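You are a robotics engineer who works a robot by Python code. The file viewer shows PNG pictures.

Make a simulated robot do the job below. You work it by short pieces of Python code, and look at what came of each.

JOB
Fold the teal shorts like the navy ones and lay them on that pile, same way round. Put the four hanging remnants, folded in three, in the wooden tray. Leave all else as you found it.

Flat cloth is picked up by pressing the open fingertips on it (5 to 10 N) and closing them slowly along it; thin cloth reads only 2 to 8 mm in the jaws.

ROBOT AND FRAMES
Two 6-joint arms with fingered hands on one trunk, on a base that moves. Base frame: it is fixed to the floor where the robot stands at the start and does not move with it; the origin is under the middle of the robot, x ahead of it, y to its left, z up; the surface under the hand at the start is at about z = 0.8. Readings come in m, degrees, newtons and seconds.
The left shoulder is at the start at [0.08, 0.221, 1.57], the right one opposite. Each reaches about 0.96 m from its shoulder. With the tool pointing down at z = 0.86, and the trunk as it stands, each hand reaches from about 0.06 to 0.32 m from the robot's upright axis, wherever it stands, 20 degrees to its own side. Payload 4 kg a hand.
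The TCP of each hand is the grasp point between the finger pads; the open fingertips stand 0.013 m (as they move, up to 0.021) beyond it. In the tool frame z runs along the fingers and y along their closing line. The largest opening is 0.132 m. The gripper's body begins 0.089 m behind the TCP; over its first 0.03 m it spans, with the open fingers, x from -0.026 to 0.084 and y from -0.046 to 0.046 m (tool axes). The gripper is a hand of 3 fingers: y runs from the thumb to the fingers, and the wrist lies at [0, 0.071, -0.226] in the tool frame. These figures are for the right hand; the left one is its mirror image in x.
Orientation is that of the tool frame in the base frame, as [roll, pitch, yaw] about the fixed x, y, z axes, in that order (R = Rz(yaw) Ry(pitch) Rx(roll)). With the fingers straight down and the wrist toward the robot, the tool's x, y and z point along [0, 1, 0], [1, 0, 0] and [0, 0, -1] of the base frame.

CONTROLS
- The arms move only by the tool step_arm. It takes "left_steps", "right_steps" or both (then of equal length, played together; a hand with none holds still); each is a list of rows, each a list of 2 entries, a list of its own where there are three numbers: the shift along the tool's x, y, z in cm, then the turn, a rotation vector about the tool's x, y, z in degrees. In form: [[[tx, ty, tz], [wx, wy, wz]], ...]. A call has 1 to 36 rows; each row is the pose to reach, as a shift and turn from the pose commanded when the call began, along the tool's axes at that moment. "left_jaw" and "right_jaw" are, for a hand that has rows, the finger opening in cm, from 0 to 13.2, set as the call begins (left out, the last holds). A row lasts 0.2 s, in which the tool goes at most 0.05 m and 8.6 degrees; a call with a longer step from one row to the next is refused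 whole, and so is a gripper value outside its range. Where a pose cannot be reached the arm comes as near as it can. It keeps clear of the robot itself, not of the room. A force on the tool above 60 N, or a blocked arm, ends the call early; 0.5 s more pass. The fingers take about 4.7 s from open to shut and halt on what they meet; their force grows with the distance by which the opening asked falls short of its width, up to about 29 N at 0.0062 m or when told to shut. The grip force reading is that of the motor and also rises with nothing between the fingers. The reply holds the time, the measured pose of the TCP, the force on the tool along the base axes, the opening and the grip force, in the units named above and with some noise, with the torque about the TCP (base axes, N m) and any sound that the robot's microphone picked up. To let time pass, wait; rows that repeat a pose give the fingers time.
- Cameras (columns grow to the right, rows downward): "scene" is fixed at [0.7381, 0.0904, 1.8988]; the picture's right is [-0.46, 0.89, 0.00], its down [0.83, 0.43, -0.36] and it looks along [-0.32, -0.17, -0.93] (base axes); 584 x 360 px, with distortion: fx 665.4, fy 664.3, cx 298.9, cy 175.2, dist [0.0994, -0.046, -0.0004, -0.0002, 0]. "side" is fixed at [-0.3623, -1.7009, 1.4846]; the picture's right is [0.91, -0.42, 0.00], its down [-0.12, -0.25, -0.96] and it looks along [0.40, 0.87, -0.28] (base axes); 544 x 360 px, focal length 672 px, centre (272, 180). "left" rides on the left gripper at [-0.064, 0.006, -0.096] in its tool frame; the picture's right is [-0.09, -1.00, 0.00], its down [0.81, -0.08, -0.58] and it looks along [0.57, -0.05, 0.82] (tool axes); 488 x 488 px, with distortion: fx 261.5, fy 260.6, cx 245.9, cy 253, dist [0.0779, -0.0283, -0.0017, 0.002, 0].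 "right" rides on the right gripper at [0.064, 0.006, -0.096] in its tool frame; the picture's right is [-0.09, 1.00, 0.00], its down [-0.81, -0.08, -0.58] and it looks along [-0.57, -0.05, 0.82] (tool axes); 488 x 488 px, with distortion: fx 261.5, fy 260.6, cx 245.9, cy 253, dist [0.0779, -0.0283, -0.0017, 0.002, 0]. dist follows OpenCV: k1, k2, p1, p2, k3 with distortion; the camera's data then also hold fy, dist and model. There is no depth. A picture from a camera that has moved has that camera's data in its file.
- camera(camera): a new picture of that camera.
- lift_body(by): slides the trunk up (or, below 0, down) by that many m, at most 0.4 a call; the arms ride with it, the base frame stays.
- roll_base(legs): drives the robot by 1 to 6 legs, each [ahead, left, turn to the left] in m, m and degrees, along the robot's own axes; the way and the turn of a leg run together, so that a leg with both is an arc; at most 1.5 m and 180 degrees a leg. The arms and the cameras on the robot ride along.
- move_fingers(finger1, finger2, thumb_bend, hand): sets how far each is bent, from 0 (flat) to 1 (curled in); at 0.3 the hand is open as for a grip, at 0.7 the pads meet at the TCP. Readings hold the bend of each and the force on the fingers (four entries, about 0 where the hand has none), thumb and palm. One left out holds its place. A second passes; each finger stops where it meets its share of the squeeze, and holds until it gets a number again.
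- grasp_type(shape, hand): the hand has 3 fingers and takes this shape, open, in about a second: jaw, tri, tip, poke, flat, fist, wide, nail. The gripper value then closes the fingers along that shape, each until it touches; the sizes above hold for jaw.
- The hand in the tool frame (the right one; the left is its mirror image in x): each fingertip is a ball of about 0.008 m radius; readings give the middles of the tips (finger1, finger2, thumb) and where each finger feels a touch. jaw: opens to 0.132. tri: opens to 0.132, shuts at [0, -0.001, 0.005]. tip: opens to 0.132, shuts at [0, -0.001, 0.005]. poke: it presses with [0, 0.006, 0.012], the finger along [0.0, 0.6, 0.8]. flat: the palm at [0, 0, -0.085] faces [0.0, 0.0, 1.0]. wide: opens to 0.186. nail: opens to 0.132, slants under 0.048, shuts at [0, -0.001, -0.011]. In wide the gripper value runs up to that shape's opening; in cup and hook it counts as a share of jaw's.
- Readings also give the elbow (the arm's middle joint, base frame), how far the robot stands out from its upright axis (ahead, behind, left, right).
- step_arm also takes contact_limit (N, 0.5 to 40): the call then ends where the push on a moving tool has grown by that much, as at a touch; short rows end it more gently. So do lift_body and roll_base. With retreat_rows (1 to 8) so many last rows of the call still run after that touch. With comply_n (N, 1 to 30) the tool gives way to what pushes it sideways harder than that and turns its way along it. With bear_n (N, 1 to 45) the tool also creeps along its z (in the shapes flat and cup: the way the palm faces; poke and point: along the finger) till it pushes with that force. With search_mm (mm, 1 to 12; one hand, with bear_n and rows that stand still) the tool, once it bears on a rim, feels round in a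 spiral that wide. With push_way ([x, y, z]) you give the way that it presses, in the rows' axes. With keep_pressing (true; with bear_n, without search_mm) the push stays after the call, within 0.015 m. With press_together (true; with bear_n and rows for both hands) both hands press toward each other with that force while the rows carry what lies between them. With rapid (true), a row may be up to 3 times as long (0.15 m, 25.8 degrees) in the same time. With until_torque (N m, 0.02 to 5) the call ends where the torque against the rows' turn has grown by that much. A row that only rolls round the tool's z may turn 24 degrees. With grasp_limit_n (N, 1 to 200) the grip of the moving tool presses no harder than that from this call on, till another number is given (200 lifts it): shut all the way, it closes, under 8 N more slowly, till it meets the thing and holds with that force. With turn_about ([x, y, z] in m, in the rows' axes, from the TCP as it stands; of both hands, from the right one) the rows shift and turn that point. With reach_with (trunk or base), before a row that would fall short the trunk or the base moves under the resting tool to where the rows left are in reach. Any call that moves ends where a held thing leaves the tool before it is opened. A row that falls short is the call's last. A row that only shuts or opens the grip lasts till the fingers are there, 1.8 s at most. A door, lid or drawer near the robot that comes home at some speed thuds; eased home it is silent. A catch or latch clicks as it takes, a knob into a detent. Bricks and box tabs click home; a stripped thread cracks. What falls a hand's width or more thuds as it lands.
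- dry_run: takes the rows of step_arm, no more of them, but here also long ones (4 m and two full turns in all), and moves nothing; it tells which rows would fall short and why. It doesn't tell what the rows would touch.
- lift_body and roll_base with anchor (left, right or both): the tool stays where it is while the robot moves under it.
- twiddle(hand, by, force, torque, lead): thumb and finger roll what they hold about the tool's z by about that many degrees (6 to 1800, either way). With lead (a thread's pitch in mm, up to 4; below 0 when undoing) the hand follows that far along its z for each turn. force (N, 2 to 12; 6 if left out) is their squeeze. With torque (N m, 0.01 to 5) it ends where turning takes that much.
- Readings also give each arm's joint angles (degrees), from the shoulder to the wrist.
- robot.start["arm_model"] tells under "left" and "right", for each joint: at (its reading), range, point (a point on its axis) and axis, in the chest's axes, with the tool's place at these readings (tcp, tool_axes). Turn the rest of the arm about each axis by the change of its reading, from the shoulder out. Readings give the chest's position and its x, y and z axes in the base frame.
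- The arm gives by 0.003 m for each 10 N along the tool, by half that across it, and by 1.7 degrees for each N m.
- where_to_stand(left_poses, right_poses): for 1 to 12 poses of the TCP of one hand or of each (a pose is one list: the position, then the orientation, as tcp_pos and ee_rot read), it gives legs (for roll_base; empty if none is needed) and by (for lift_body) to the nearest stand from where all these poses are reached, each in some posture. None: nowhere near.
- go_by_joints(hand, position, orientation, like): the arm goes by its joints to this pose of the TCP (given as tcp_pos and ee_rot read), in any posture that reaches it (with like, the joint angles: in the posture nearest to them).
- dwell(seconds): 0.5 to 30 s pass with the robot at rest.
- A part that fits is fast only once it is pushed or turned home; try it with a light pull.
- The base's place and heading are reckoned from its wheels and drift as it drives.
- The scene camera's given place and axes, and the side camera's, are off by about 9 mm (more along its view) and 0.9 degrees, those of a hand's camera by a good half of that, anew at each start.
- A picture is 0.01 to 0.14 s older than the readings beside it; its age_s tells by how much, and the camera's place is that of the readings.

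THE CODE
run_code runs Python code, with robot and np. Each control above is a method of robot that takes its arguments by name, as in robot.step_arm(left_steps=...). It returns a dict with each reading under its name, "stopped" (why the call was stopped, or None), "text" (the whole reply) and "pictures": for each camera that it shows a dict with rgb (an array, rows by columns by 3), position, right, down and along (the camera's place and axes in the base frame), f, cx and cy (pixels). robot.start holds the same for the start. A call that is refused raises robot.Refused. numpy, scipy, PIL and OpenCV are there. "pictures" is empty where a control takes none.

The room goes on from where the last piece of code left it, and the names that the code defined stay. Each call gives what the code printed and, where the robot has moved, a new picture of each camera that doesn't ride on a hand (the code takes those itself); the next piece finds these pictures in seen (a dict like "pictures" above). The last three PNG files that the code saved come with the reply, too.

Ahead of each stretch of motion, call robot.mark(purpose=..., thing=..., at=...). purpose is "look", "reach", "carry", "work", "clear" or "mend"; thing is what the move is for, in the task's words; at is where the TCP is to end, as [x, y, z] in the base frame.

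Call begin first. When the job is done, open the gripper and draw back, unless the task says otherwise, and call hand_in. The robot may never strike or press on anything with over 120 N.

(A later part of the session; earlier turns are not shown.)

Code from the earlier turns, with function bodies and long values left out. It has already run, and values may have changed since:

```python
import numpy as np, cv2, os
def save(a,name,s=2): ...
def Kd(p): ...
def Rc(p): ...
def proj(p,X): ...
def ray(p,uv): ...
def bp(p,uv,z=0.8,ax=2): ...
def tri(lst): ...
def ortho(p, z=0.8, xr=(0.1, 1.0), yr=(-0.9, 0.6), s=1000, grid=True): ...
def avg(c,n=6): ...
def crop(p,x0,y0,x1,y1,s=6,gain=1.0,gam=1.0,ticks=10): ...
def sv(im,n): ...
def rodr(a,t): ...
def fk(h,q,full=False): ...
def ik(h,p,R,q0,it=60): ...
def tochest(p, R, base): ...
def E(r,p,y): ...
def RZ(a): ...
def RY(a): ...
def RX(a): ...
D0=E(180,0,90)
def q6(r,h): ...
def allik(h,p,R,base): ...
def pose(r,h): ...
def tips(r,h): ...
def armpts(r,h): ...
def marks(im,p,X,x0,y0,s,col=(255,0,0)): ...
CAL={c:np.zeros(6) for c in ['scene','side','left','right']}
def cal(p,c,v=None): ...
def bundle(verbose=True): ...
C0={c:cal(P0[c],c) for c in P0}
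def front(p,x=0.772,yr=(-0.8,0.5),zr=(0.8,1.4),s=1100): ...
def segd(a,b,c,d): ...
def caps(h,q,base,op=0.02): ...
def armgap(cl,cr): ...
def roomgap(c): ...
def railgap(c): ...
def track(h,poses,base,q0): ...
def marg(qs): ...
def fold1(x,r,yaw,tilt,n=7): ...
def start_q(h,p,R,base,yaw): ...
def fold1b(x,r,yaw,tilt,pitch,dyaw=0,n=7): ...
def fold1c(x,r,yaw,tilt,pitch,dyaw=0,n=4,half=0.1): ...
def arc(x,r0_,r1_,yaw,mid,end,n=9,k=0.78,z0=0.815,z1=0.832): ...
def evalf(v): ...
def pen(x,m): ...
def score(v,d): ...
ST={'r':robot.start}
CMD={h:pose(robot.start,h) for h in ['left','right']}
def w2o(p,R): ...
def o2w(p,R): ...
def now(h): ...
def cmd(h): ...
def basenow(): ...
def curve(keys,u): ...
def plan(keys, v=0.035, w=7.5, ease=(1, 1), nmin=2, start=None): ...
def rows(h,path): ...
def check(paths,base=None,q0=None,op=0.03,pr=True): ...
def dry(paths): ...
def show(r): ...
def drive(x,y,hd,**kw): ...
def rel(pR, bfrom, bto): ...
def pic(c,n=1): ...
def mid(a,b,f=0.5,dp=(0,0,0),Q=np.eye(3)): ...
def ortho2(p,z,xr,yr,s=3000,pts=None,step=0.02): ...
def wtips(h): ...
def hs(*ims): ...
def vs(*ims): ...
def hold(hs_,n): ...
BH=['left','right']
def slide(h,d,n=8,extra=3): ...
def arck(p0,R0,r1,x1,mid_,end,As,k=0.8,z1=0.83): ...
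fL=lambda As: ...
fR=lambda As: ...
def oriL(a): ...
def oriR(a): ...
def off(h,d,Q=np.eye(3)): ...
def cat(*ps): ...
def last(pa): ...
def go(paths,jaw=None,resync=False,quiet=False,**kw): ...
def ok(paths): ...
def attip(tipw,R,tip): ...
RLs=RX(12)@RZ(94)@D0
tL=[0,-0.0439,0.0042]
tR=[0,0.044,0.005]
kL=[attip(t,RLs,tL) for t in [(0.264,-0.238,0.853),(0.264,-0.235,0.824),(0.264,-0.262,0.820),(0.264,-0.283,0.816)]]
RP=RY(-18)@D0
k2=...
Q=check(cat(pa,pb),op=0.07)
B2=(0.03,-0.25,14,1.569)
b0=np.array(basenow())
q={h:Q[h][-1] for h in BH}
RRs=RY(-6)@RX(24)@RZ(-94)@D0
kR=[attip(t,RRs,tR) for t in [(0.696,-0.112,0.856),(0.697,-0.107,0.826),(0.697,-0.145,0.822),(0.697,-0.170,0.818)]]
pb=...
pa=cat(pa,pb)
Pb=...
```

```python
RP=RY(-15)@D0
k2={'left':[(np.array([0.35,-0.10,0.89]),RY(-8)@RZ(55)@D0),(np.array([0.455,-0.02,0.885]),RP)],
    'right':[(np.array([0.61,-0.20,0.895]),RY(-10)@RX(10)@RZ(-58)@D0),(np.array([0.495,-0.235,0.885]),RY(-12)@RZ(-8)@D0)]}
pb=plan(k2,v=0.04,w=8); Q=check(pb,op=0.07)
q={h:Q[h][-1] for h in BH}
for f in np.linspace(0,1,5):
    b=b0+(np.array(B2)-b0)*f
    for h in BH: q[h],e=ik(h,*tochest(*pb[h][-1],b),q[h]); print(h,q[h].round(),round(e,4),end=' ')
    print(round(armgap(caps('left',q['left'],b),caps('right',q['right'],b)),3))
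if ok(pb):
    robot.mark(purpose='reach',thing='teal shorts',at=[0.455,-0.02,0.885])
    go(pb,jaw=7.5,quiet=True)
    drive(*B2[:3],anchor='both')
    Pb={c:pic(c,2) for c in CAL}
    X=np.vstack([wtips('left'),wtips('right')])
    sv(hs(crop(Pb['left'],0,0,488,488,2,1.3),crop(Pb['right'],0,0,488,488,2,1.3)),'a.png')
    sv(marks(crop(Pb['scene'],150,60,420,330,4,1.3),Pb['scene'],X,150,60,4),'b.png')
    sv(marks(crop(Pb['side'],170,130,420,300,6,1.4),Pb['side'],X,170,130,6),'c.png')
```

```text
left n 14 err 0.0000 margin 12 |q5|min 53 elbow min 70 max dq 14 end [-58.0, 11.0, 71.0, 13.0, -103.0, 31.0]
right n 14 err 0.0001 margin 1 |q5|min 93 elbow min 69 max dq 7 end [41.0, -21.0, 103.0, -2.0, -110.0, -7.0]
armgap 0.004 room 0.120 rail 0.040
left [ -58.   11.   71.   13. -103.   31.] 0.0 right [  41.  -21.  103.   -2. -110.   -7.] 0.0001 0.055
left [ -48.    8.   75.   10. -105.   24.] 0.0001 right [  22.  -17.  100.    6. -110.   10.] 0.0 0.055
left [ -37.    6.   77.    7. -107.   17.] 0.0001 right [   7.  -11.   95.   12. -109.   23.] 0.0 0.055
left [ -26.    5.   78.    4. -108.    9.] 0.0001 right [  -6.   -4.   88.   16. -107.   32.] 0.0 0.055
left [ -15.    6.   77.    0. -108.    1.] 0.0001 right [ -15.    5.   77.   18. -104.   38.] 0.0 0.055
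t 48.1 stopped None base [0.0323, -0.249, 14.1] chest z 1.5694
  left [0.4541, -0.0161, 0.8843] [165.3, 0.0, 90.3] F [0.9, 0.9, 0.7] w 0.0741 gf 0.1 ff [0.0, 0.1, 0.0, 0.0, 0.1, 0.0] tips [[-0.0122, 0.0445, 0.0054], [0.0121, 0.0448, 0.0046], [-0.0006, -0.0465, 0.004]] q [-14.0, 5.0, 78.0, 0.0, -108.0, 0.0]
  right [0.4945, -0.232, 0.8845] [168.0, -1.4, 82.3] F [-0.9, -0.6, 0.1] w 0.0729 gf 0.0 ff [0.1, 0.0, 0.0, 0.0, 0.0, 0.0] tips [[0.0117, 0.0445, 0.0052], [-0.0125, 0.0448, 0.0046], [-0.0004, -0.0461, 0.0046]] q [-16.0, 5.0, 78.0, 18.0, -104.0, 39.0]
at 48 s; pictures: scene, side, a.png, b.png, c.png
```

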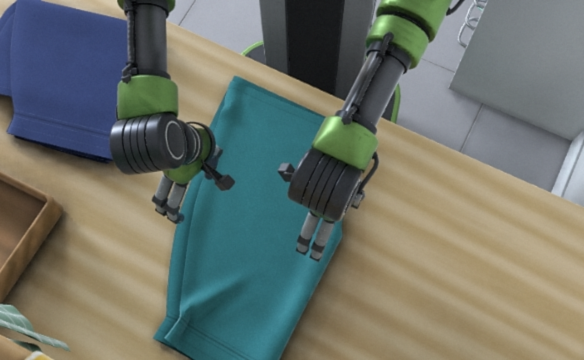

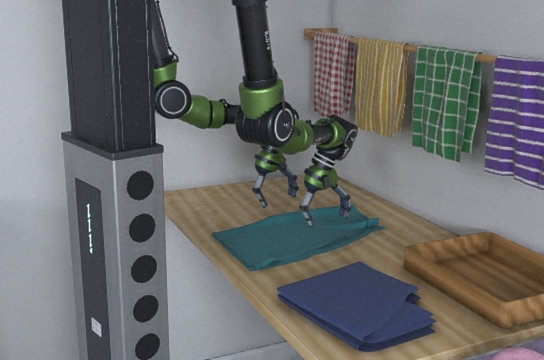

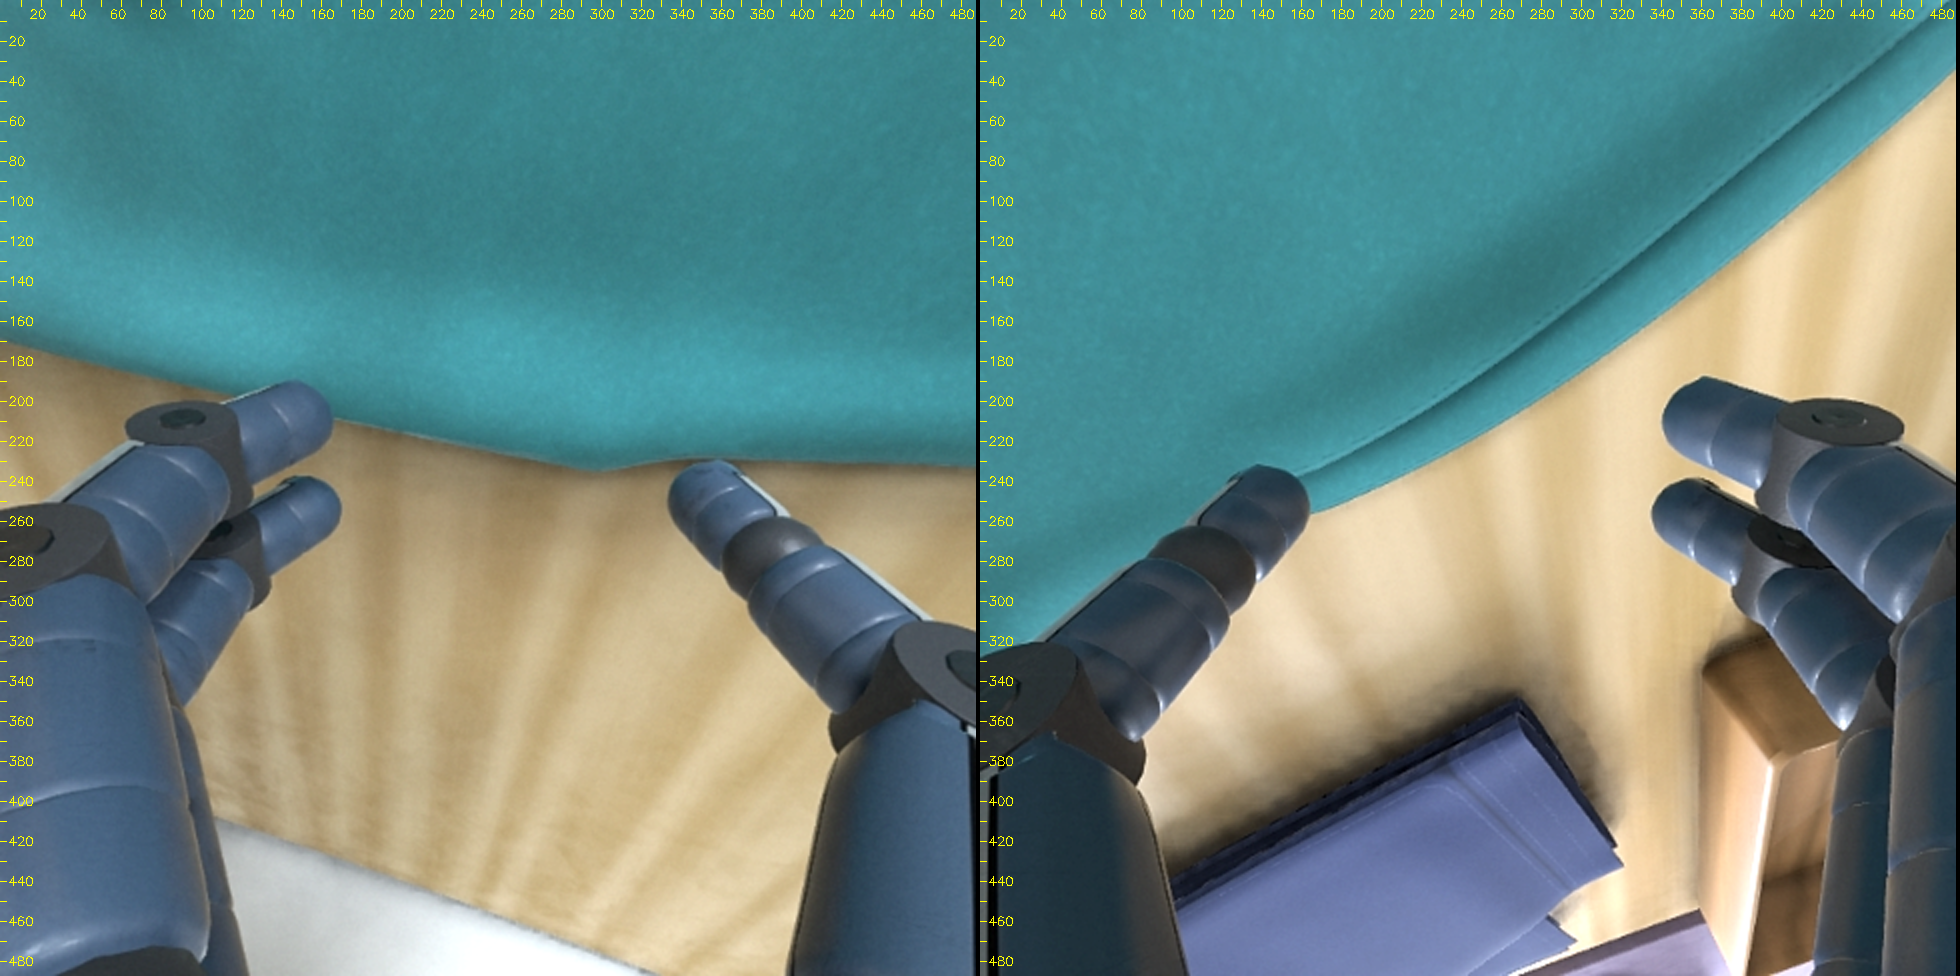

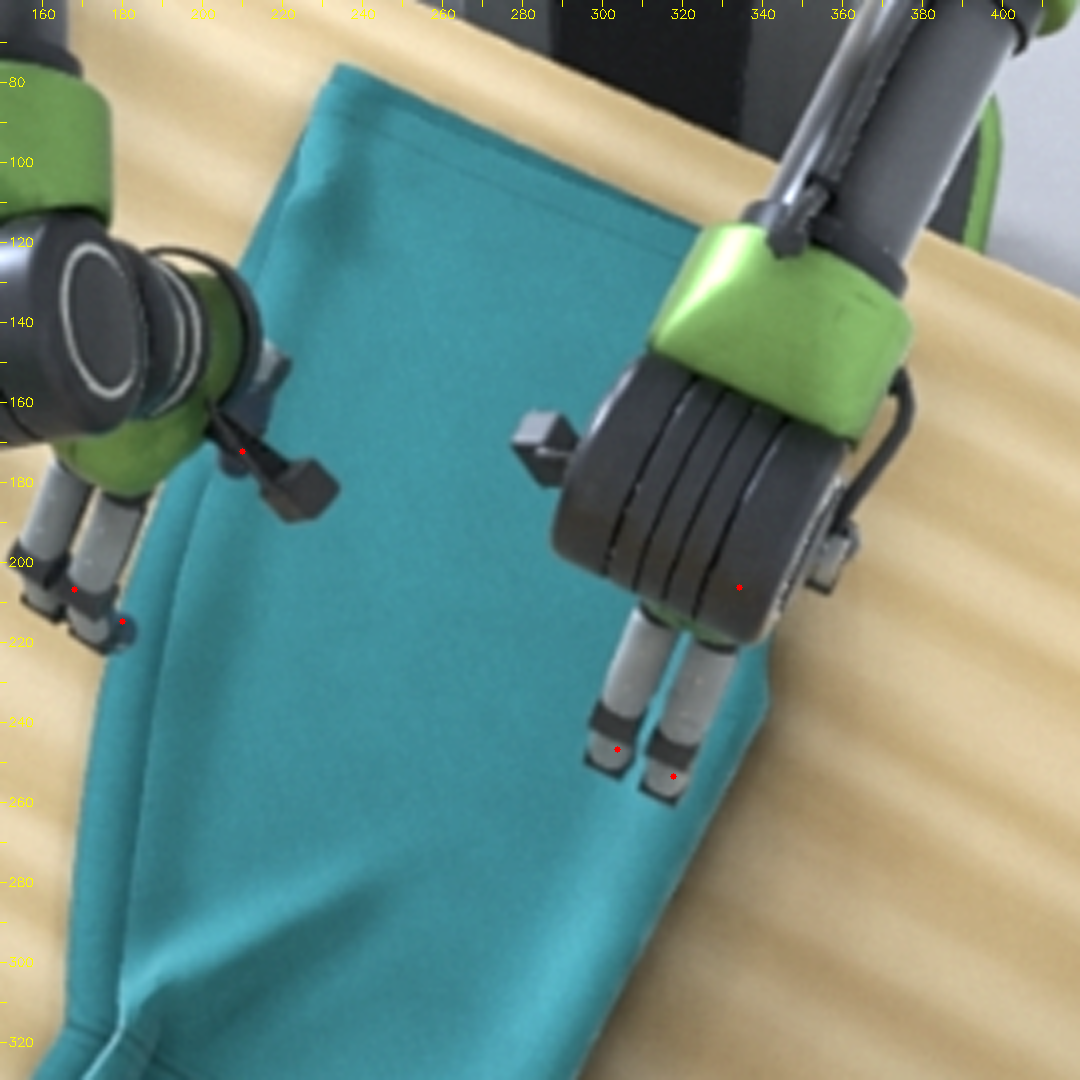

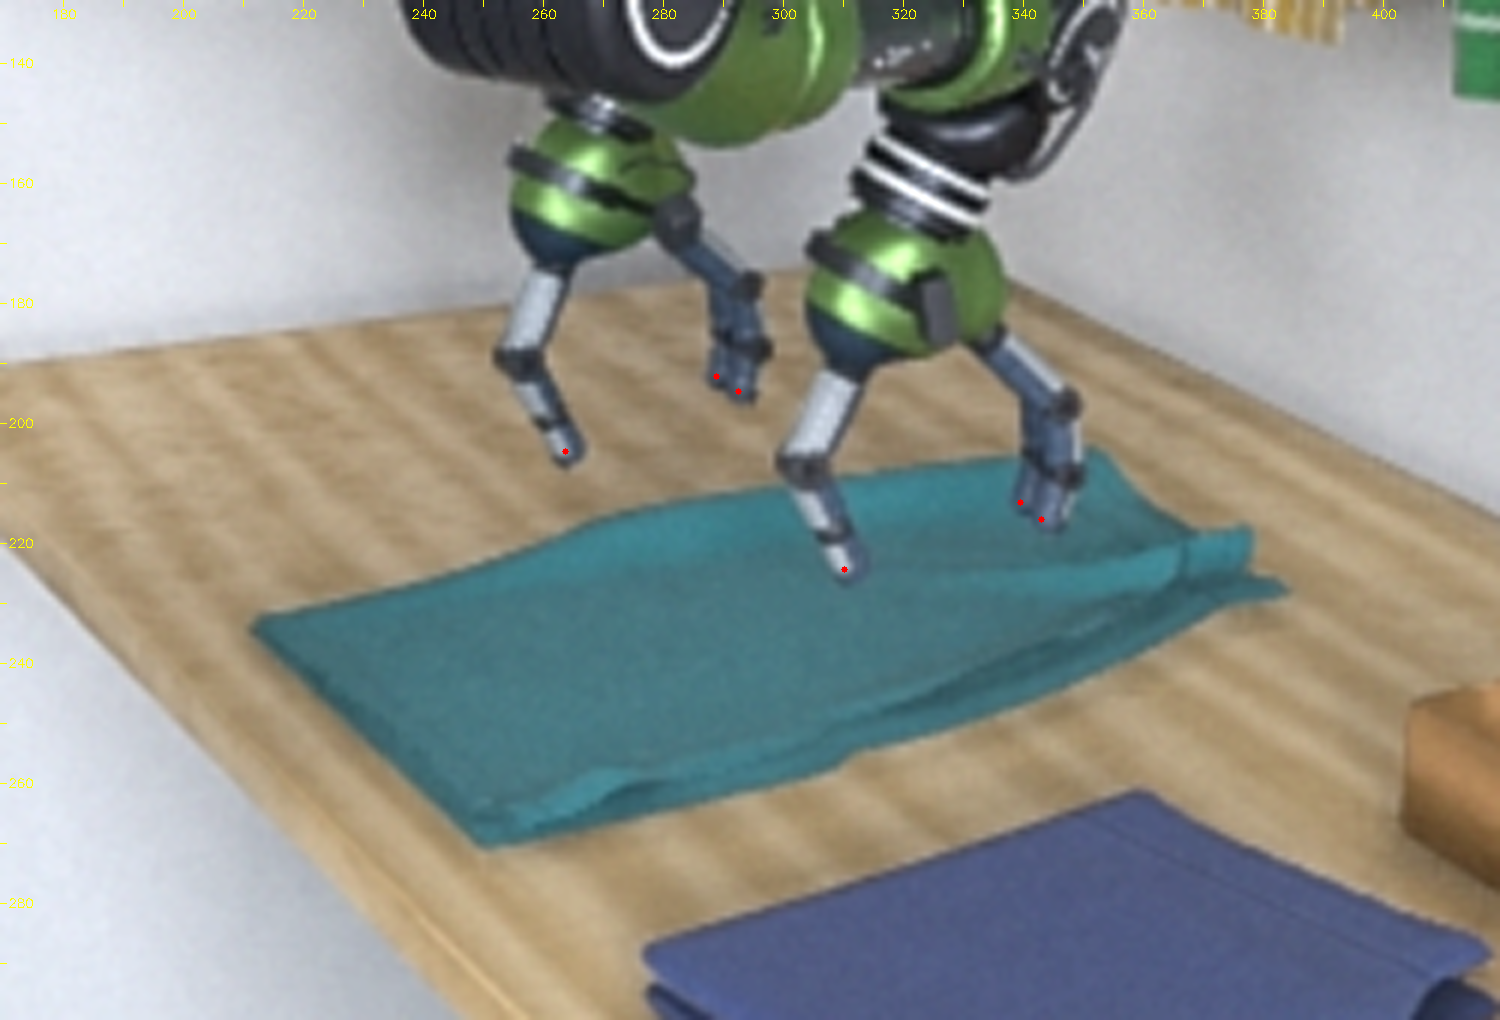

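```python
gL=np.array([0.457,-0.026,0.826]); gR=np.array([0.457,-0.222,0.826])
pa=plan({'left':[(np.array([0.457,-0.024,0.85]),RY(-3)@D0),(gL,D0)],'right':[(np.array([0.46,-0.224,0.85]),RY(-3)@D0),(gR,D0)]},v=0.025); check(pa,op=0.075)
if ok(pa):
    robot.mark(purpose='reach',thing='teal shorts',at=[0.457,-0.026,0.818])
    go(pa,quiet=True)
    go(hold(BH,7),bear_n=8,resync=True)
    go(hold(BH,15),jaw=0,bear_n=8,resync=True)
    Pb={c:pic(c,2) for c in CAL}
    sv(hs(crop(Pb['left'],0,0,488,488,2,1.3),crop(Pb['right'],0,0,488,488,2,1.3)),'a.png')
    sv(crop(Pb['side'],200,170,400,290,8,1.5),'c.png')
```

```text
left n 5 err 0.0001 margin 5 |q5|min 103 elbow min 39 max dq 12 end [-15.0, 24.0, 39.0, 1.0, -103.0, 1.0]
right n 5 err 0.0000 margin 9 |q5|min 103 elbow min 55 max dq 7 end [-17.0, 13.0, 55.0, 20.0, -103.0, 30.0]
armgap 0.014 room 0.094 rail 0.175
t 52.6 stopped None base [0.0323, -0.2489, 14.1] chest z 1.5695
  left [0.4577, -0.0275, 0.8171] [179.6, 0.0, 89.9] F [-1.5, 0.8, 9.3] w 0.0741 gf 0.0 ff [0.0, 0.0, 0.1, 0.1, 0.0, 0.0] tips [[-0.0122, 0.0445, 0.0054], [0.0121, 0.0448, 0.0046], [-0.0006, -0.0465, 0.004]] q [-16.0, 24.0, 37.0, 1.0, -100.0, 1.0]
  right [0.4573, -0.2224, 0.8173] [179.5, 0.2, 89.7] F [-0.3, -1.2, 9.5] w 0.0753 gf 0.1 ff [0.0, 0.0, 0.0, 0.1, 0.0, 0.0] tips [[0.0115, 0.045, 0.0064], [-0.0121, 0.0449, 0.0061], [-0.0004, -0.0461, 0.0046]] q [-17.0, 13.0, 53.0, 20.0, -101.0, 30.0]
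   ['left_mean force: [-0.4, 0.17, 4.24]', 'right_mean force: [0.08, -0.69, 4.09]', "left joints allow a turn about the tool's z of: [170.0, -170.0]", "right joints allow a turn about the tool's z of: [140.0, -210.0]"]
t 60.1 stopped None base [0.0323, -0.2489, 14.1] chest z 1.5695
  left [0.4582, -0.0276, 0.8164] [179.4, 0.0, 89.8] F [-1.9, -0.8, 8.5] w 0.014 gf 28.5 ff [0.1, 0.0, 0.0, 0.0, 0.1, 0.1] tips [[-0.0122, 0.0269, 0.0045], [0.012, 0.0274, 0.0045], [0.0003, 0.0063, -0.0007]] q [-16.0, 24.0, 37.0, 1.0, -100.0, 1.0]
  right [0.4584, -0.2218, 0.8171] [179.3, 0.2, 89.8] F [1.9, 1.1, 7.1] w 0.0071 gf 28.4 ff [0.1, 0.0, 0.0, 0.1, 0.0, 0.0] tips [[0.0123, 0.0166, 0.0037], [-0.0118, 0.0145, 0.0047], [-0.0004, -0.0049, 0.0022]] q [-18.0, 13.0, 53.0, 20.0, -101.0, 30.0]
   ['left_mean force: [-1.53, -0.62, 7.57]', 'right_mean force: [1.29, 0.33, 7.84]', "left joints allow a turn about the tool's z of: [170.0, -170.0]", "right joints allow a turn about the tool's z of: [140.0, -210.0]"]
at 60 s; pictures: scene, side, a.png, c.png
```

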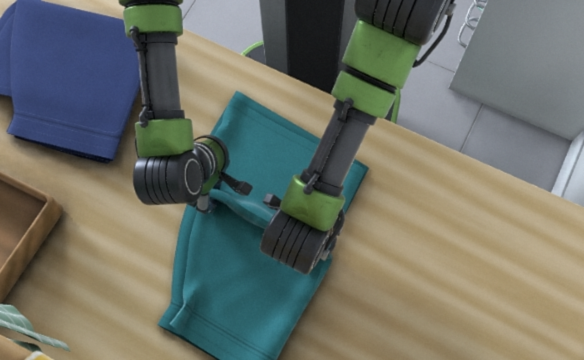

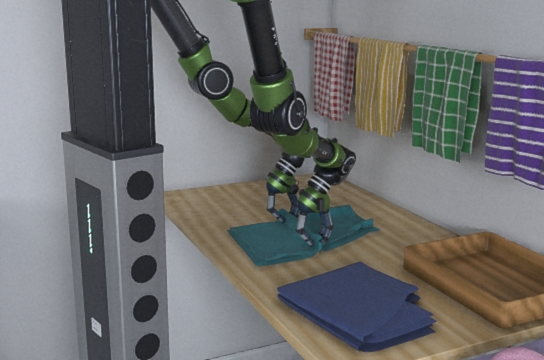

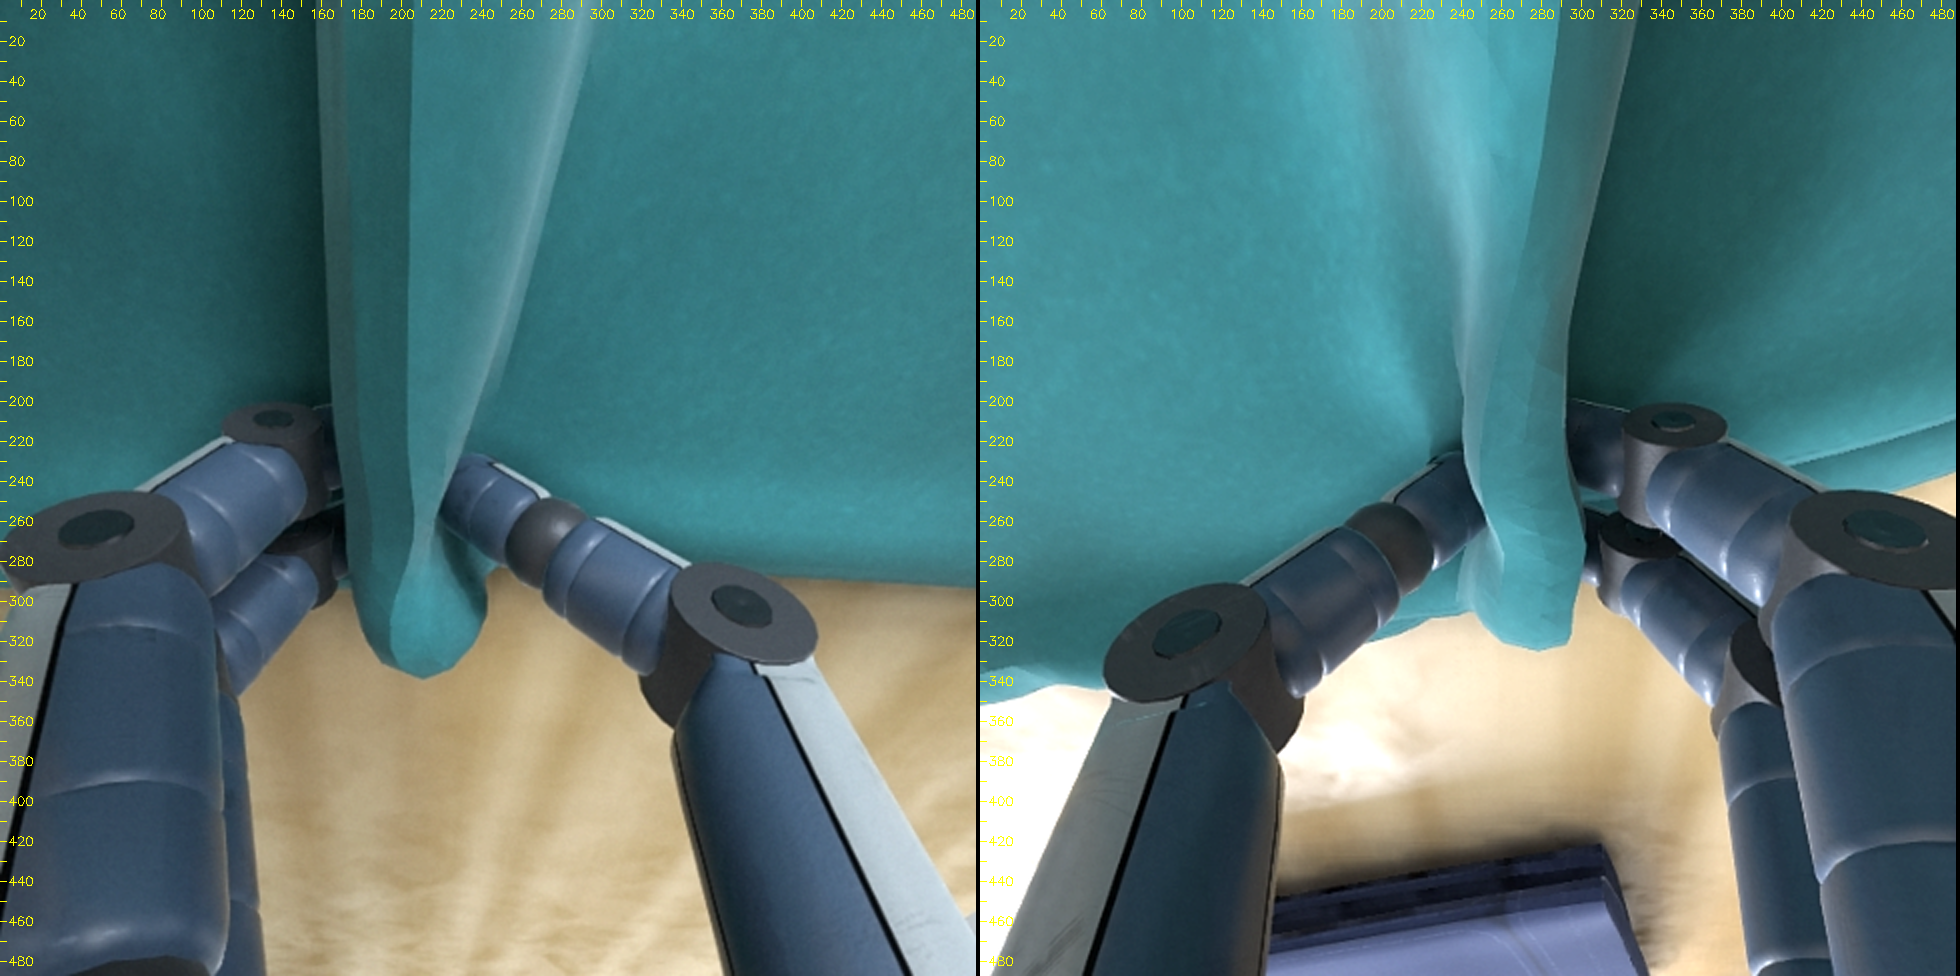

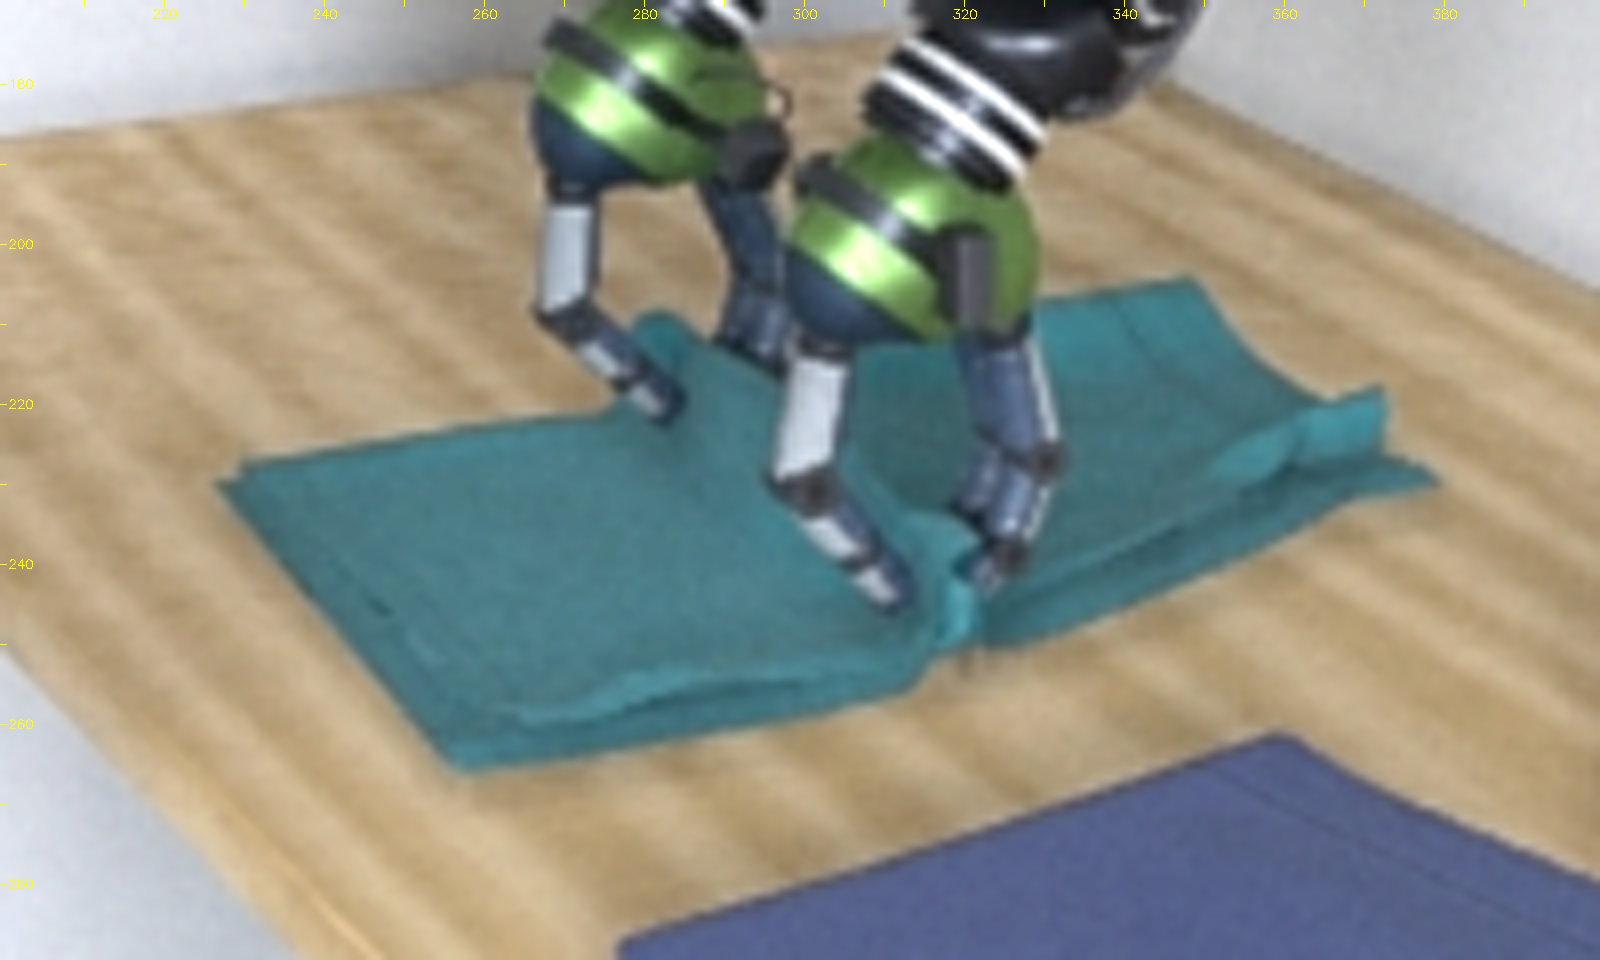

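```python
def pinchoff(h):
    t=np.array(ST['r'][h+'_fingertips']); return (t[0]+t[1])/4+t[2]/2
PO={h:pinchoff(h) for h in BH}; print(PO)
def atpinch(h,pw,R): return (np.array(pw,float)-R@PO[h],R)
def pinchw(h): p,R=cmd(h); return p+R@PO[h]
print(pinchw('left'),pinchw('right'))
YL,YR=pinchw('left')[1],pinchw('right')[1]
pa=plan({'left':[atpinch('left',[0.468,YL,0.895],RY(-12)@D0)],'right':[atpinch('right',[0.466,YR,0.895],RY(-12)@D0)]},v=0.018); check(pa)
if ok(pa):
    robot.mark(purpose='work',thing='teal shorts',at=[0.46,-0.028,1.08])
    go(pa)
    Pb={c:pic(c,2) for c in CAL}
    sv(hs(crop(Pb['left'],0,0,488,488,2,1.3),crop(Pb['right'],0,0,488,488,2,1.3)),'a.png')
    sv(crop(Pb['side'],200,160,400,280,8,1.5),'c.png')
```

```text
{'left': array([1.0000e-04, 1.6725e-02, 1.9000e-03]), 'right': array([-7.500e-05,  5.325e-03,  3.200e-03])}
[ 0.47494423 -0.02755845  0.81467524] [ 0.46376336 -0.22190466  0.81396558]
left n 7 err 0.0002 margin 3 |q5|min 101 elbow min 40 max dq 9 end [-16.0, 7.0, 77.0, 1.0, -112.0, 2.0]
right n 7 err 0.0001 margin 7 |q5|min 102 elbow min 55 max dq 7 end [-21.0, 2.0, 84.0, 16.0, -108.0, 37.0]
armgap 0.012 room 0.090 rail 0.179
t 62.4 stopped None base [0.0323, -0.2489, 14.1] chest z 1.5694
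  left [0.4507, -0.0272, 0.891] [168.8, -0.2, 90.0] F [0.6, -0.4, -0.9] w 0.0129 gf 28.5 ff [0.0, 0.0, 0.1, 0.0, 0.0, 0.0] tips [[-0.0122, 0.0258, 0.0041], [0.0116, 0.0264, 0.004], [-0.0001, 0.0071, -0.0007]] q [-16.0, 7.0, 77.0, 1.0, -112.0, 2.0]
  right [0.4599, -0.2224, 0.8944] [168.8, -0.1, 90.0] F [-0.6, 0.8, 0.0] w 0.0071 gf 28.5 ff [0.1, 0.0, 0.0, 0.1, 0.0, 0.1] tips [[0.0123, 0.0166, 0.0037], [-0.0118, 0.0145, 0.0047], [-0.0003, -0.0054, 0.0015]] q [-20.0, 2.0, 84.0, 17.0, -109.0, 37.0]
   ["left joints allow a turn about the tool's z of: [180.0, -170.0]", "right joints allow a turn about the tool's z of: [130.0, -220.0]"]
at 63 s; pictures: scene, side, a.png, c.png
```

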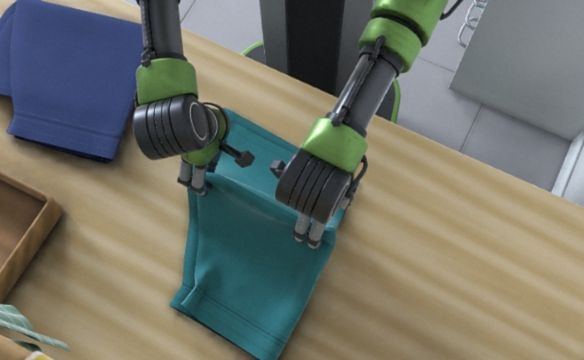

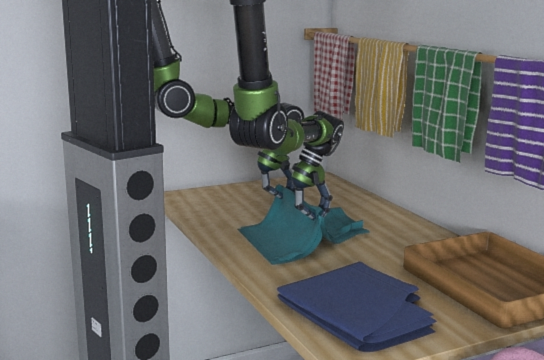

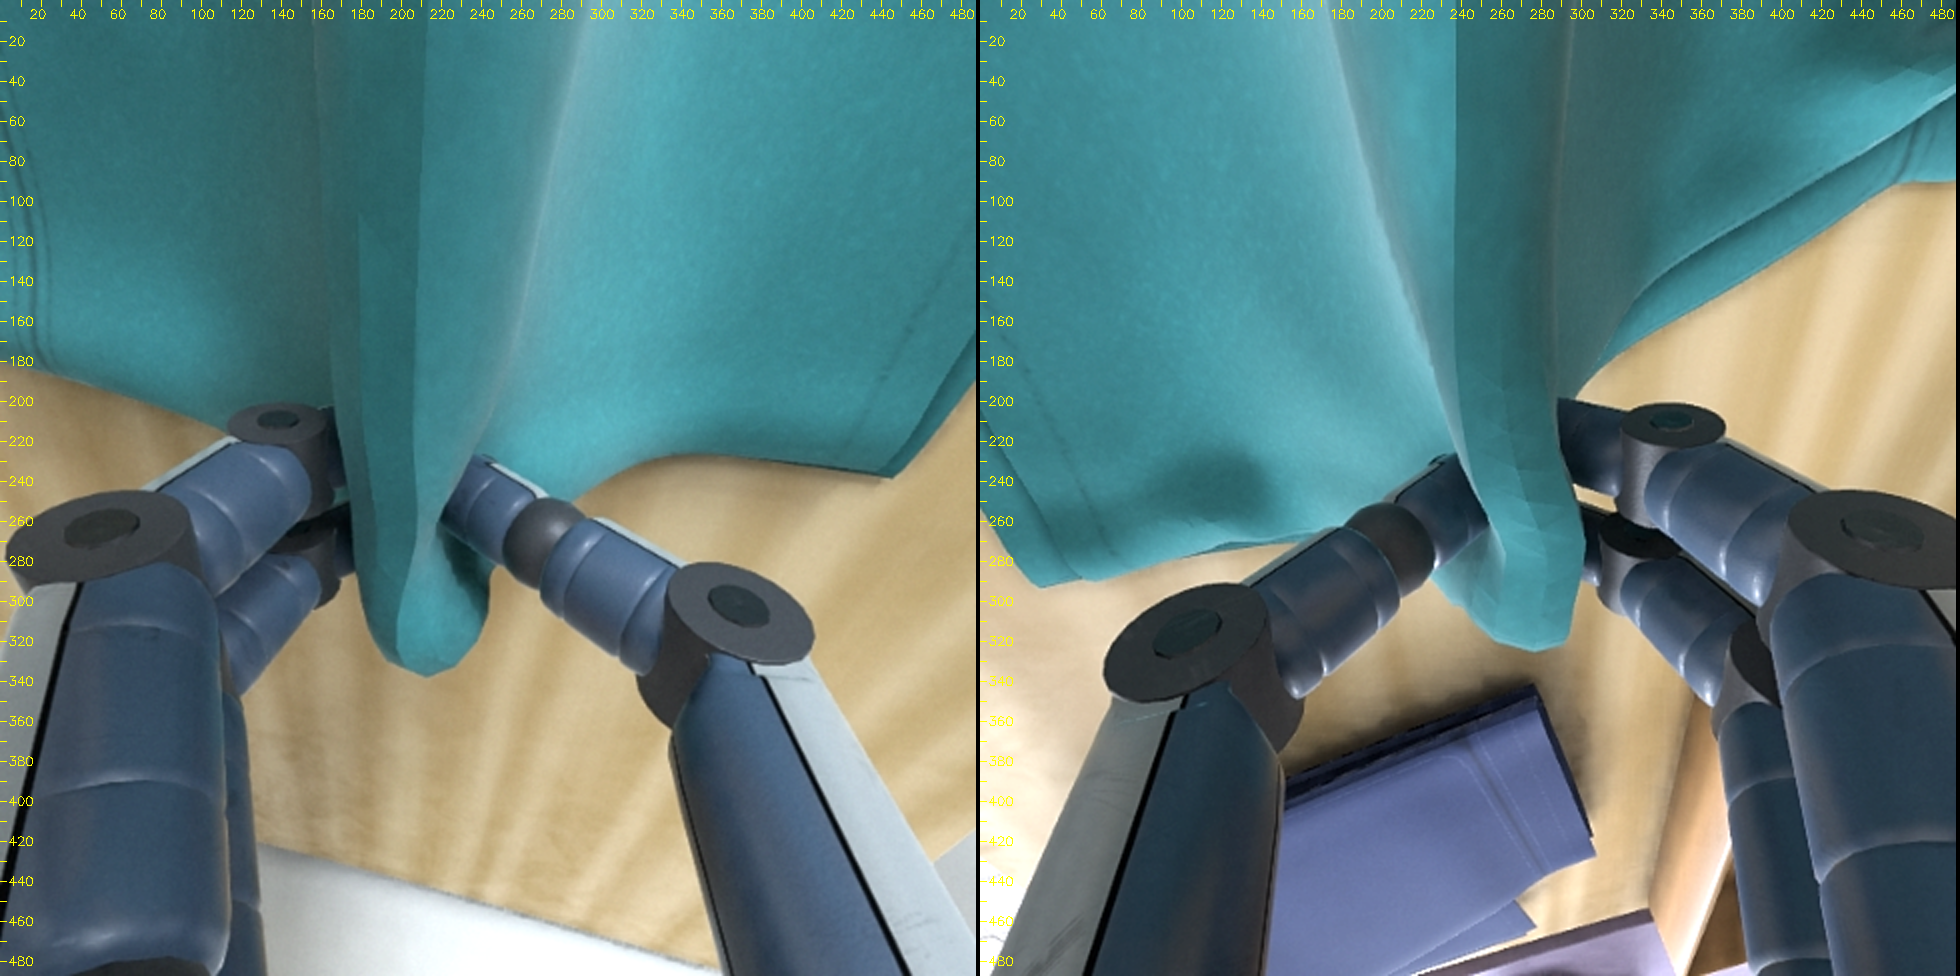

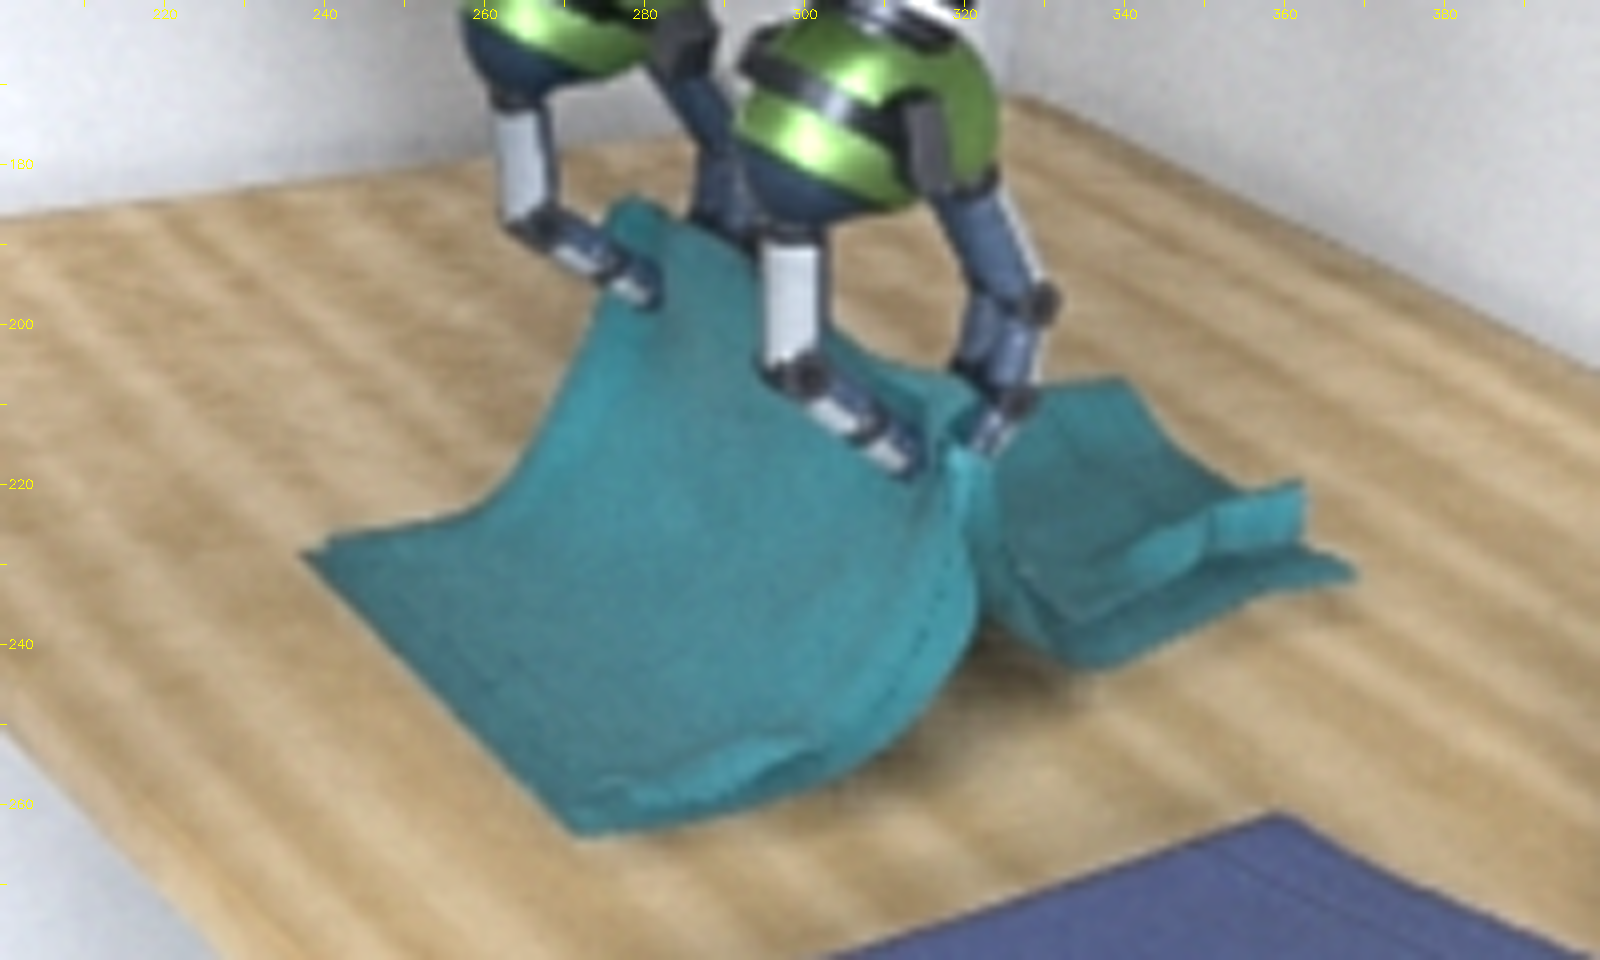

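```python
TH=14.0; U=RZ(TH)@np.array([1,0,0.]); Wv=RZ(TH)@np.array([0,-1,0.]); Fc=np.array([0.236,-0.466,0])
WL,WR=0.035,0.035+0.1943
def pilepose(u,z,pitch):
    R=RZ(TH)@RY(-pitch)@D0
    return {'left':atpinch('left',Fc+u*U+WL*Wv+[0,0,z],R),'right':atpinch('right',Fc+u*U+WR*Wv+[0,0,z],R)}
def K(*ds): return {h:[d[h] for d in ds] for h in ds[0]}
bn=basenow()
for ahead,lat,pit in [(0.58,0.0,36),(0.58,-0.05,36),(0.60,-0.05,34)]:
    c=Fc+0.262*U+(WL+WR)/2*Wv; o=c-ahead*U+lat*Wv; B3=(o[0],o[1],TH,bn[3]); print(np.round(B3,3))
    s3=pilepose(0.262,1.10,pit); s2={h:rel(s3[h],B3,bn) for h in BH}; print({h:s2[h][0].round(3) for h in BH})
    m1={h:atpinch(h,[0.475,y,1.0],RY(-26)@D0) for h,y in [('left',YL),('right',YR)]}
    m2={h:mid(m1[h],s2[h],0.4,dp=(0,0,0.04),Q=RY(-6)) for h in BH}
    pa=plan(K(m1,m2,s2),v=0.03); Q=check(pa)
    pb=plan(K(pilepose(0.262,1.062,pit),pilepose(0.15,0.955,42),pilepose(0.04,0.852,46)),start=s3,v=0.025); check(pb,B3,{h:Q[h][-1] for h in BH})
```

```text
[-0.041 -0.671 14.     1.569]
{'left': array([ 0.557, -0.017,  1.092]), 'right': array([ 0.612, -0.203,  1.099])}
left n 12 err 0.0281 margin 0 |q5|min 113 elbow min 81 max dq 7 end [-17.0, 10.0, 105.0, 1.0, -115.0, 17.0]
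right n 12 err 0.0351 margin 0 |q5|min 109 elbow min 87 max dq 7 end [-16.0, 11.0, 104.0, 1.0, -115.0, 17.0]
armgap 0.007 room 0.168 rail 0.088
left n 16 err 0.0149 margin 0 |q5|min 64 elbow min 91 max dq 4 end [-39.0, -23.0, 91.0, -4.0, -64.0, 41.0]
right n 16 err 0.0208 margin 0 |q5|min 66 elbow min 93 max dq 4 end [-38.0, -22.0, 93.0, -4.0, -66.0, 39.0]
armgap 0.011 room 0.075 rail 0.165
[-0.053 -0.623 14.     1.569]
{'left': array([ 0.569, -0.066,  1.092]), 'right': array([ 0.625, -0.252,  1.099])}
left n 13 err 0.0242 margin 0 |q5|min 113 elbow min 80 max dq 7 end [-23.0, 12.0, 102.0, 2.0, -115.0, 24.0]
right n 13 err 0.0388 margin 0 |q5|min 109 elbow min 86 max dq 7 end [-10.0, 10.0, 106.0, 1.0, -115.0, 10.0]
armgap 0.007 room 0.168 rail 0.073
left n 16 err 0.0084 margin 0 |q5|min 66 elbow min 88 max dq 4 end [-49.0, -18.0, 88.0, -5.0, -66.0, 51.0]
right n 16 err 0.0252 margin 0 |q5|min 64 elbow min 95 max dq 4 end [-25.0, -26.0, 95.0, -3.0, -64.0, 26.0]
armgap 0.013 room 0.075 rail 0.162
[-0.072 -0.627 14.     1.569]
{'left': array([ 0.588, -0.061,  1.092]), 'right': array([ 0.644, -0.247,  1.1  ])}
left n 13 err 0.0282 margin 0 |q5|min 113 elbow min 81 max dq 7 end [-22.0, 16.0, 97.0, 3.0, -115.0, 23.0]
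right n 13 err 0.0441 margin 0 |q5|min 109 elbow min 87 max dq 7 end [-9.0, 14.0, 101.0, 1.0, -115.0, 10.0]
armgap 0.007 room 0.168 rail 0.049
left n 16 err 0.0146 margin 0 |q5|min 66 elbow min 86 max dq 4 end [-45.0, -16.0, 86.0, -5.0, -66.0, 47.0]
right n 16 err 0.0326 margin 0 |q5|min 64 elbow min 93 max dq 4 end [-22.0, -24.0, 93.0, -2.0, -64.0, 23.0]
armgap 0.012 room 0.075 rail 0.158
at 63 s; pictures: none, as the robot has not moved
```

```python
ahead,lat,pit=0.58,-0.02,48
c=Fc+0.262*U+(WL+WR)/2*Wv; o=c-ahead*U+lat*Wv; B3=(o[0],o[1],TH,bn[3]); print(np.round(B3,3))
s3=pilepose(0.262,1.095,pit); s2={h:rel(s3[h],B3,bn) for h in BH}
m1={h:atpinch(h,[0.478,y,0.995],RY(-34)@D0) for h,y in [('left',YL),('right',YR)]}
m2={h:mid(m1[h],s2[h],0.35,dp=(0,0,0.04),Q=RY(-7)) for h in BH}
pa=plan(K(m1,m2,s2),v=0.028); Q=check(pa)
pb=plan(K(pilepose(0.262,1.062,pit),pilepose(0.15,0.955,47),pilepose(0.04,0.852,46)),start=s3,v=0.025); check(pb,B3,{h:Q[h][-1] for h in BH})
if ok(pa):
    robot.mark(purpose='carry',thing='teal shorts',at=s3['left'][0].tolist())
    go(pa,quiet=True)
    drive(*B3[:3])
    Pb={c:pic(c,2) for c in CAL}
    X=np.vstack([wtips('left'),wtips('right')])
    sv(hs(crop(Pb['left'],0,0,488,488,2,1.3),crop(Pb['right'],0,0,488,488,2,1.3)),'a.png')
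    sv(marks(crop(Pb['side'],260,100,544,360,5,1.4),Pb['side'],X,260,100,5),'c.png')
```

```text
[-0.045 -0.652 14.     1.569]
left n 13 err 0.0001 margin 3 |q5|min 103 elbow min 81 max dq 8 end [-21.0, 4.0, 108.0, -3.0, -104.0, 21.0]
right n 13 err 0.0001 margin 7 |q5|min 105 elbow min 87 max dq 7 end [-15.0, 3.0, 110.0, -2.0, -105.0, 15.0]
armgap 0.012 room 0.167 rail 0.100
left n 16 err 0.0001 margin 12 |q5|min 65 elbow min 90 max dq 3 end [-44.0, -21.0, 90.0, -4.0, -65.0, 45.0]
right n 16 err 0.0001 margin 11 |q5|min 65 elbow min 94 max dq 3 end [-33.0, -24.0, 94.0, -4.0, -65.0, 35.0]
armgap 0.014 room 0.075 rail 0.177
  ! right off by 0.006
t 69.0 stopped None base [-0.0433, -0.6558, 14.0] chest z 1.5694
  left [0.4861, -0.4442, 1.0807] [132.5, -0.3, 104.2] F [3.4, 0.3, -1.0] w 0.0127 gf 29.5 ff [0.1, 0.0, 0.1, 0.0, 0.0, 0.1] tips [[-0.0122, 0.0258, 0.0041], [0.012, 0.0272, 0.0049], [0.0, 0.0078, -0.001]] q [-22.0, 4.0, 108.0, -3.0, -104.0, 21.0]
  right [0.5392, -0.6326, 1.088] [132.3, -0.3, 103.9] F [-3.3, 0.5, 0.4] w 0.0073 gf 29.0 ff [0.0, 0.0, 0.1, 0.0, 0.1, 0.1] tips [[0.011, 0.0172, 0.0037], [-0.012, 0.0151, 0.0067], [-0.0002, -0.0029, 0.0024]] q [-15.0, 3.0, 110.0, -2.0, -105.0, 15.0]
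at 71 s; pictures: scene, side, a.png, c.png
```

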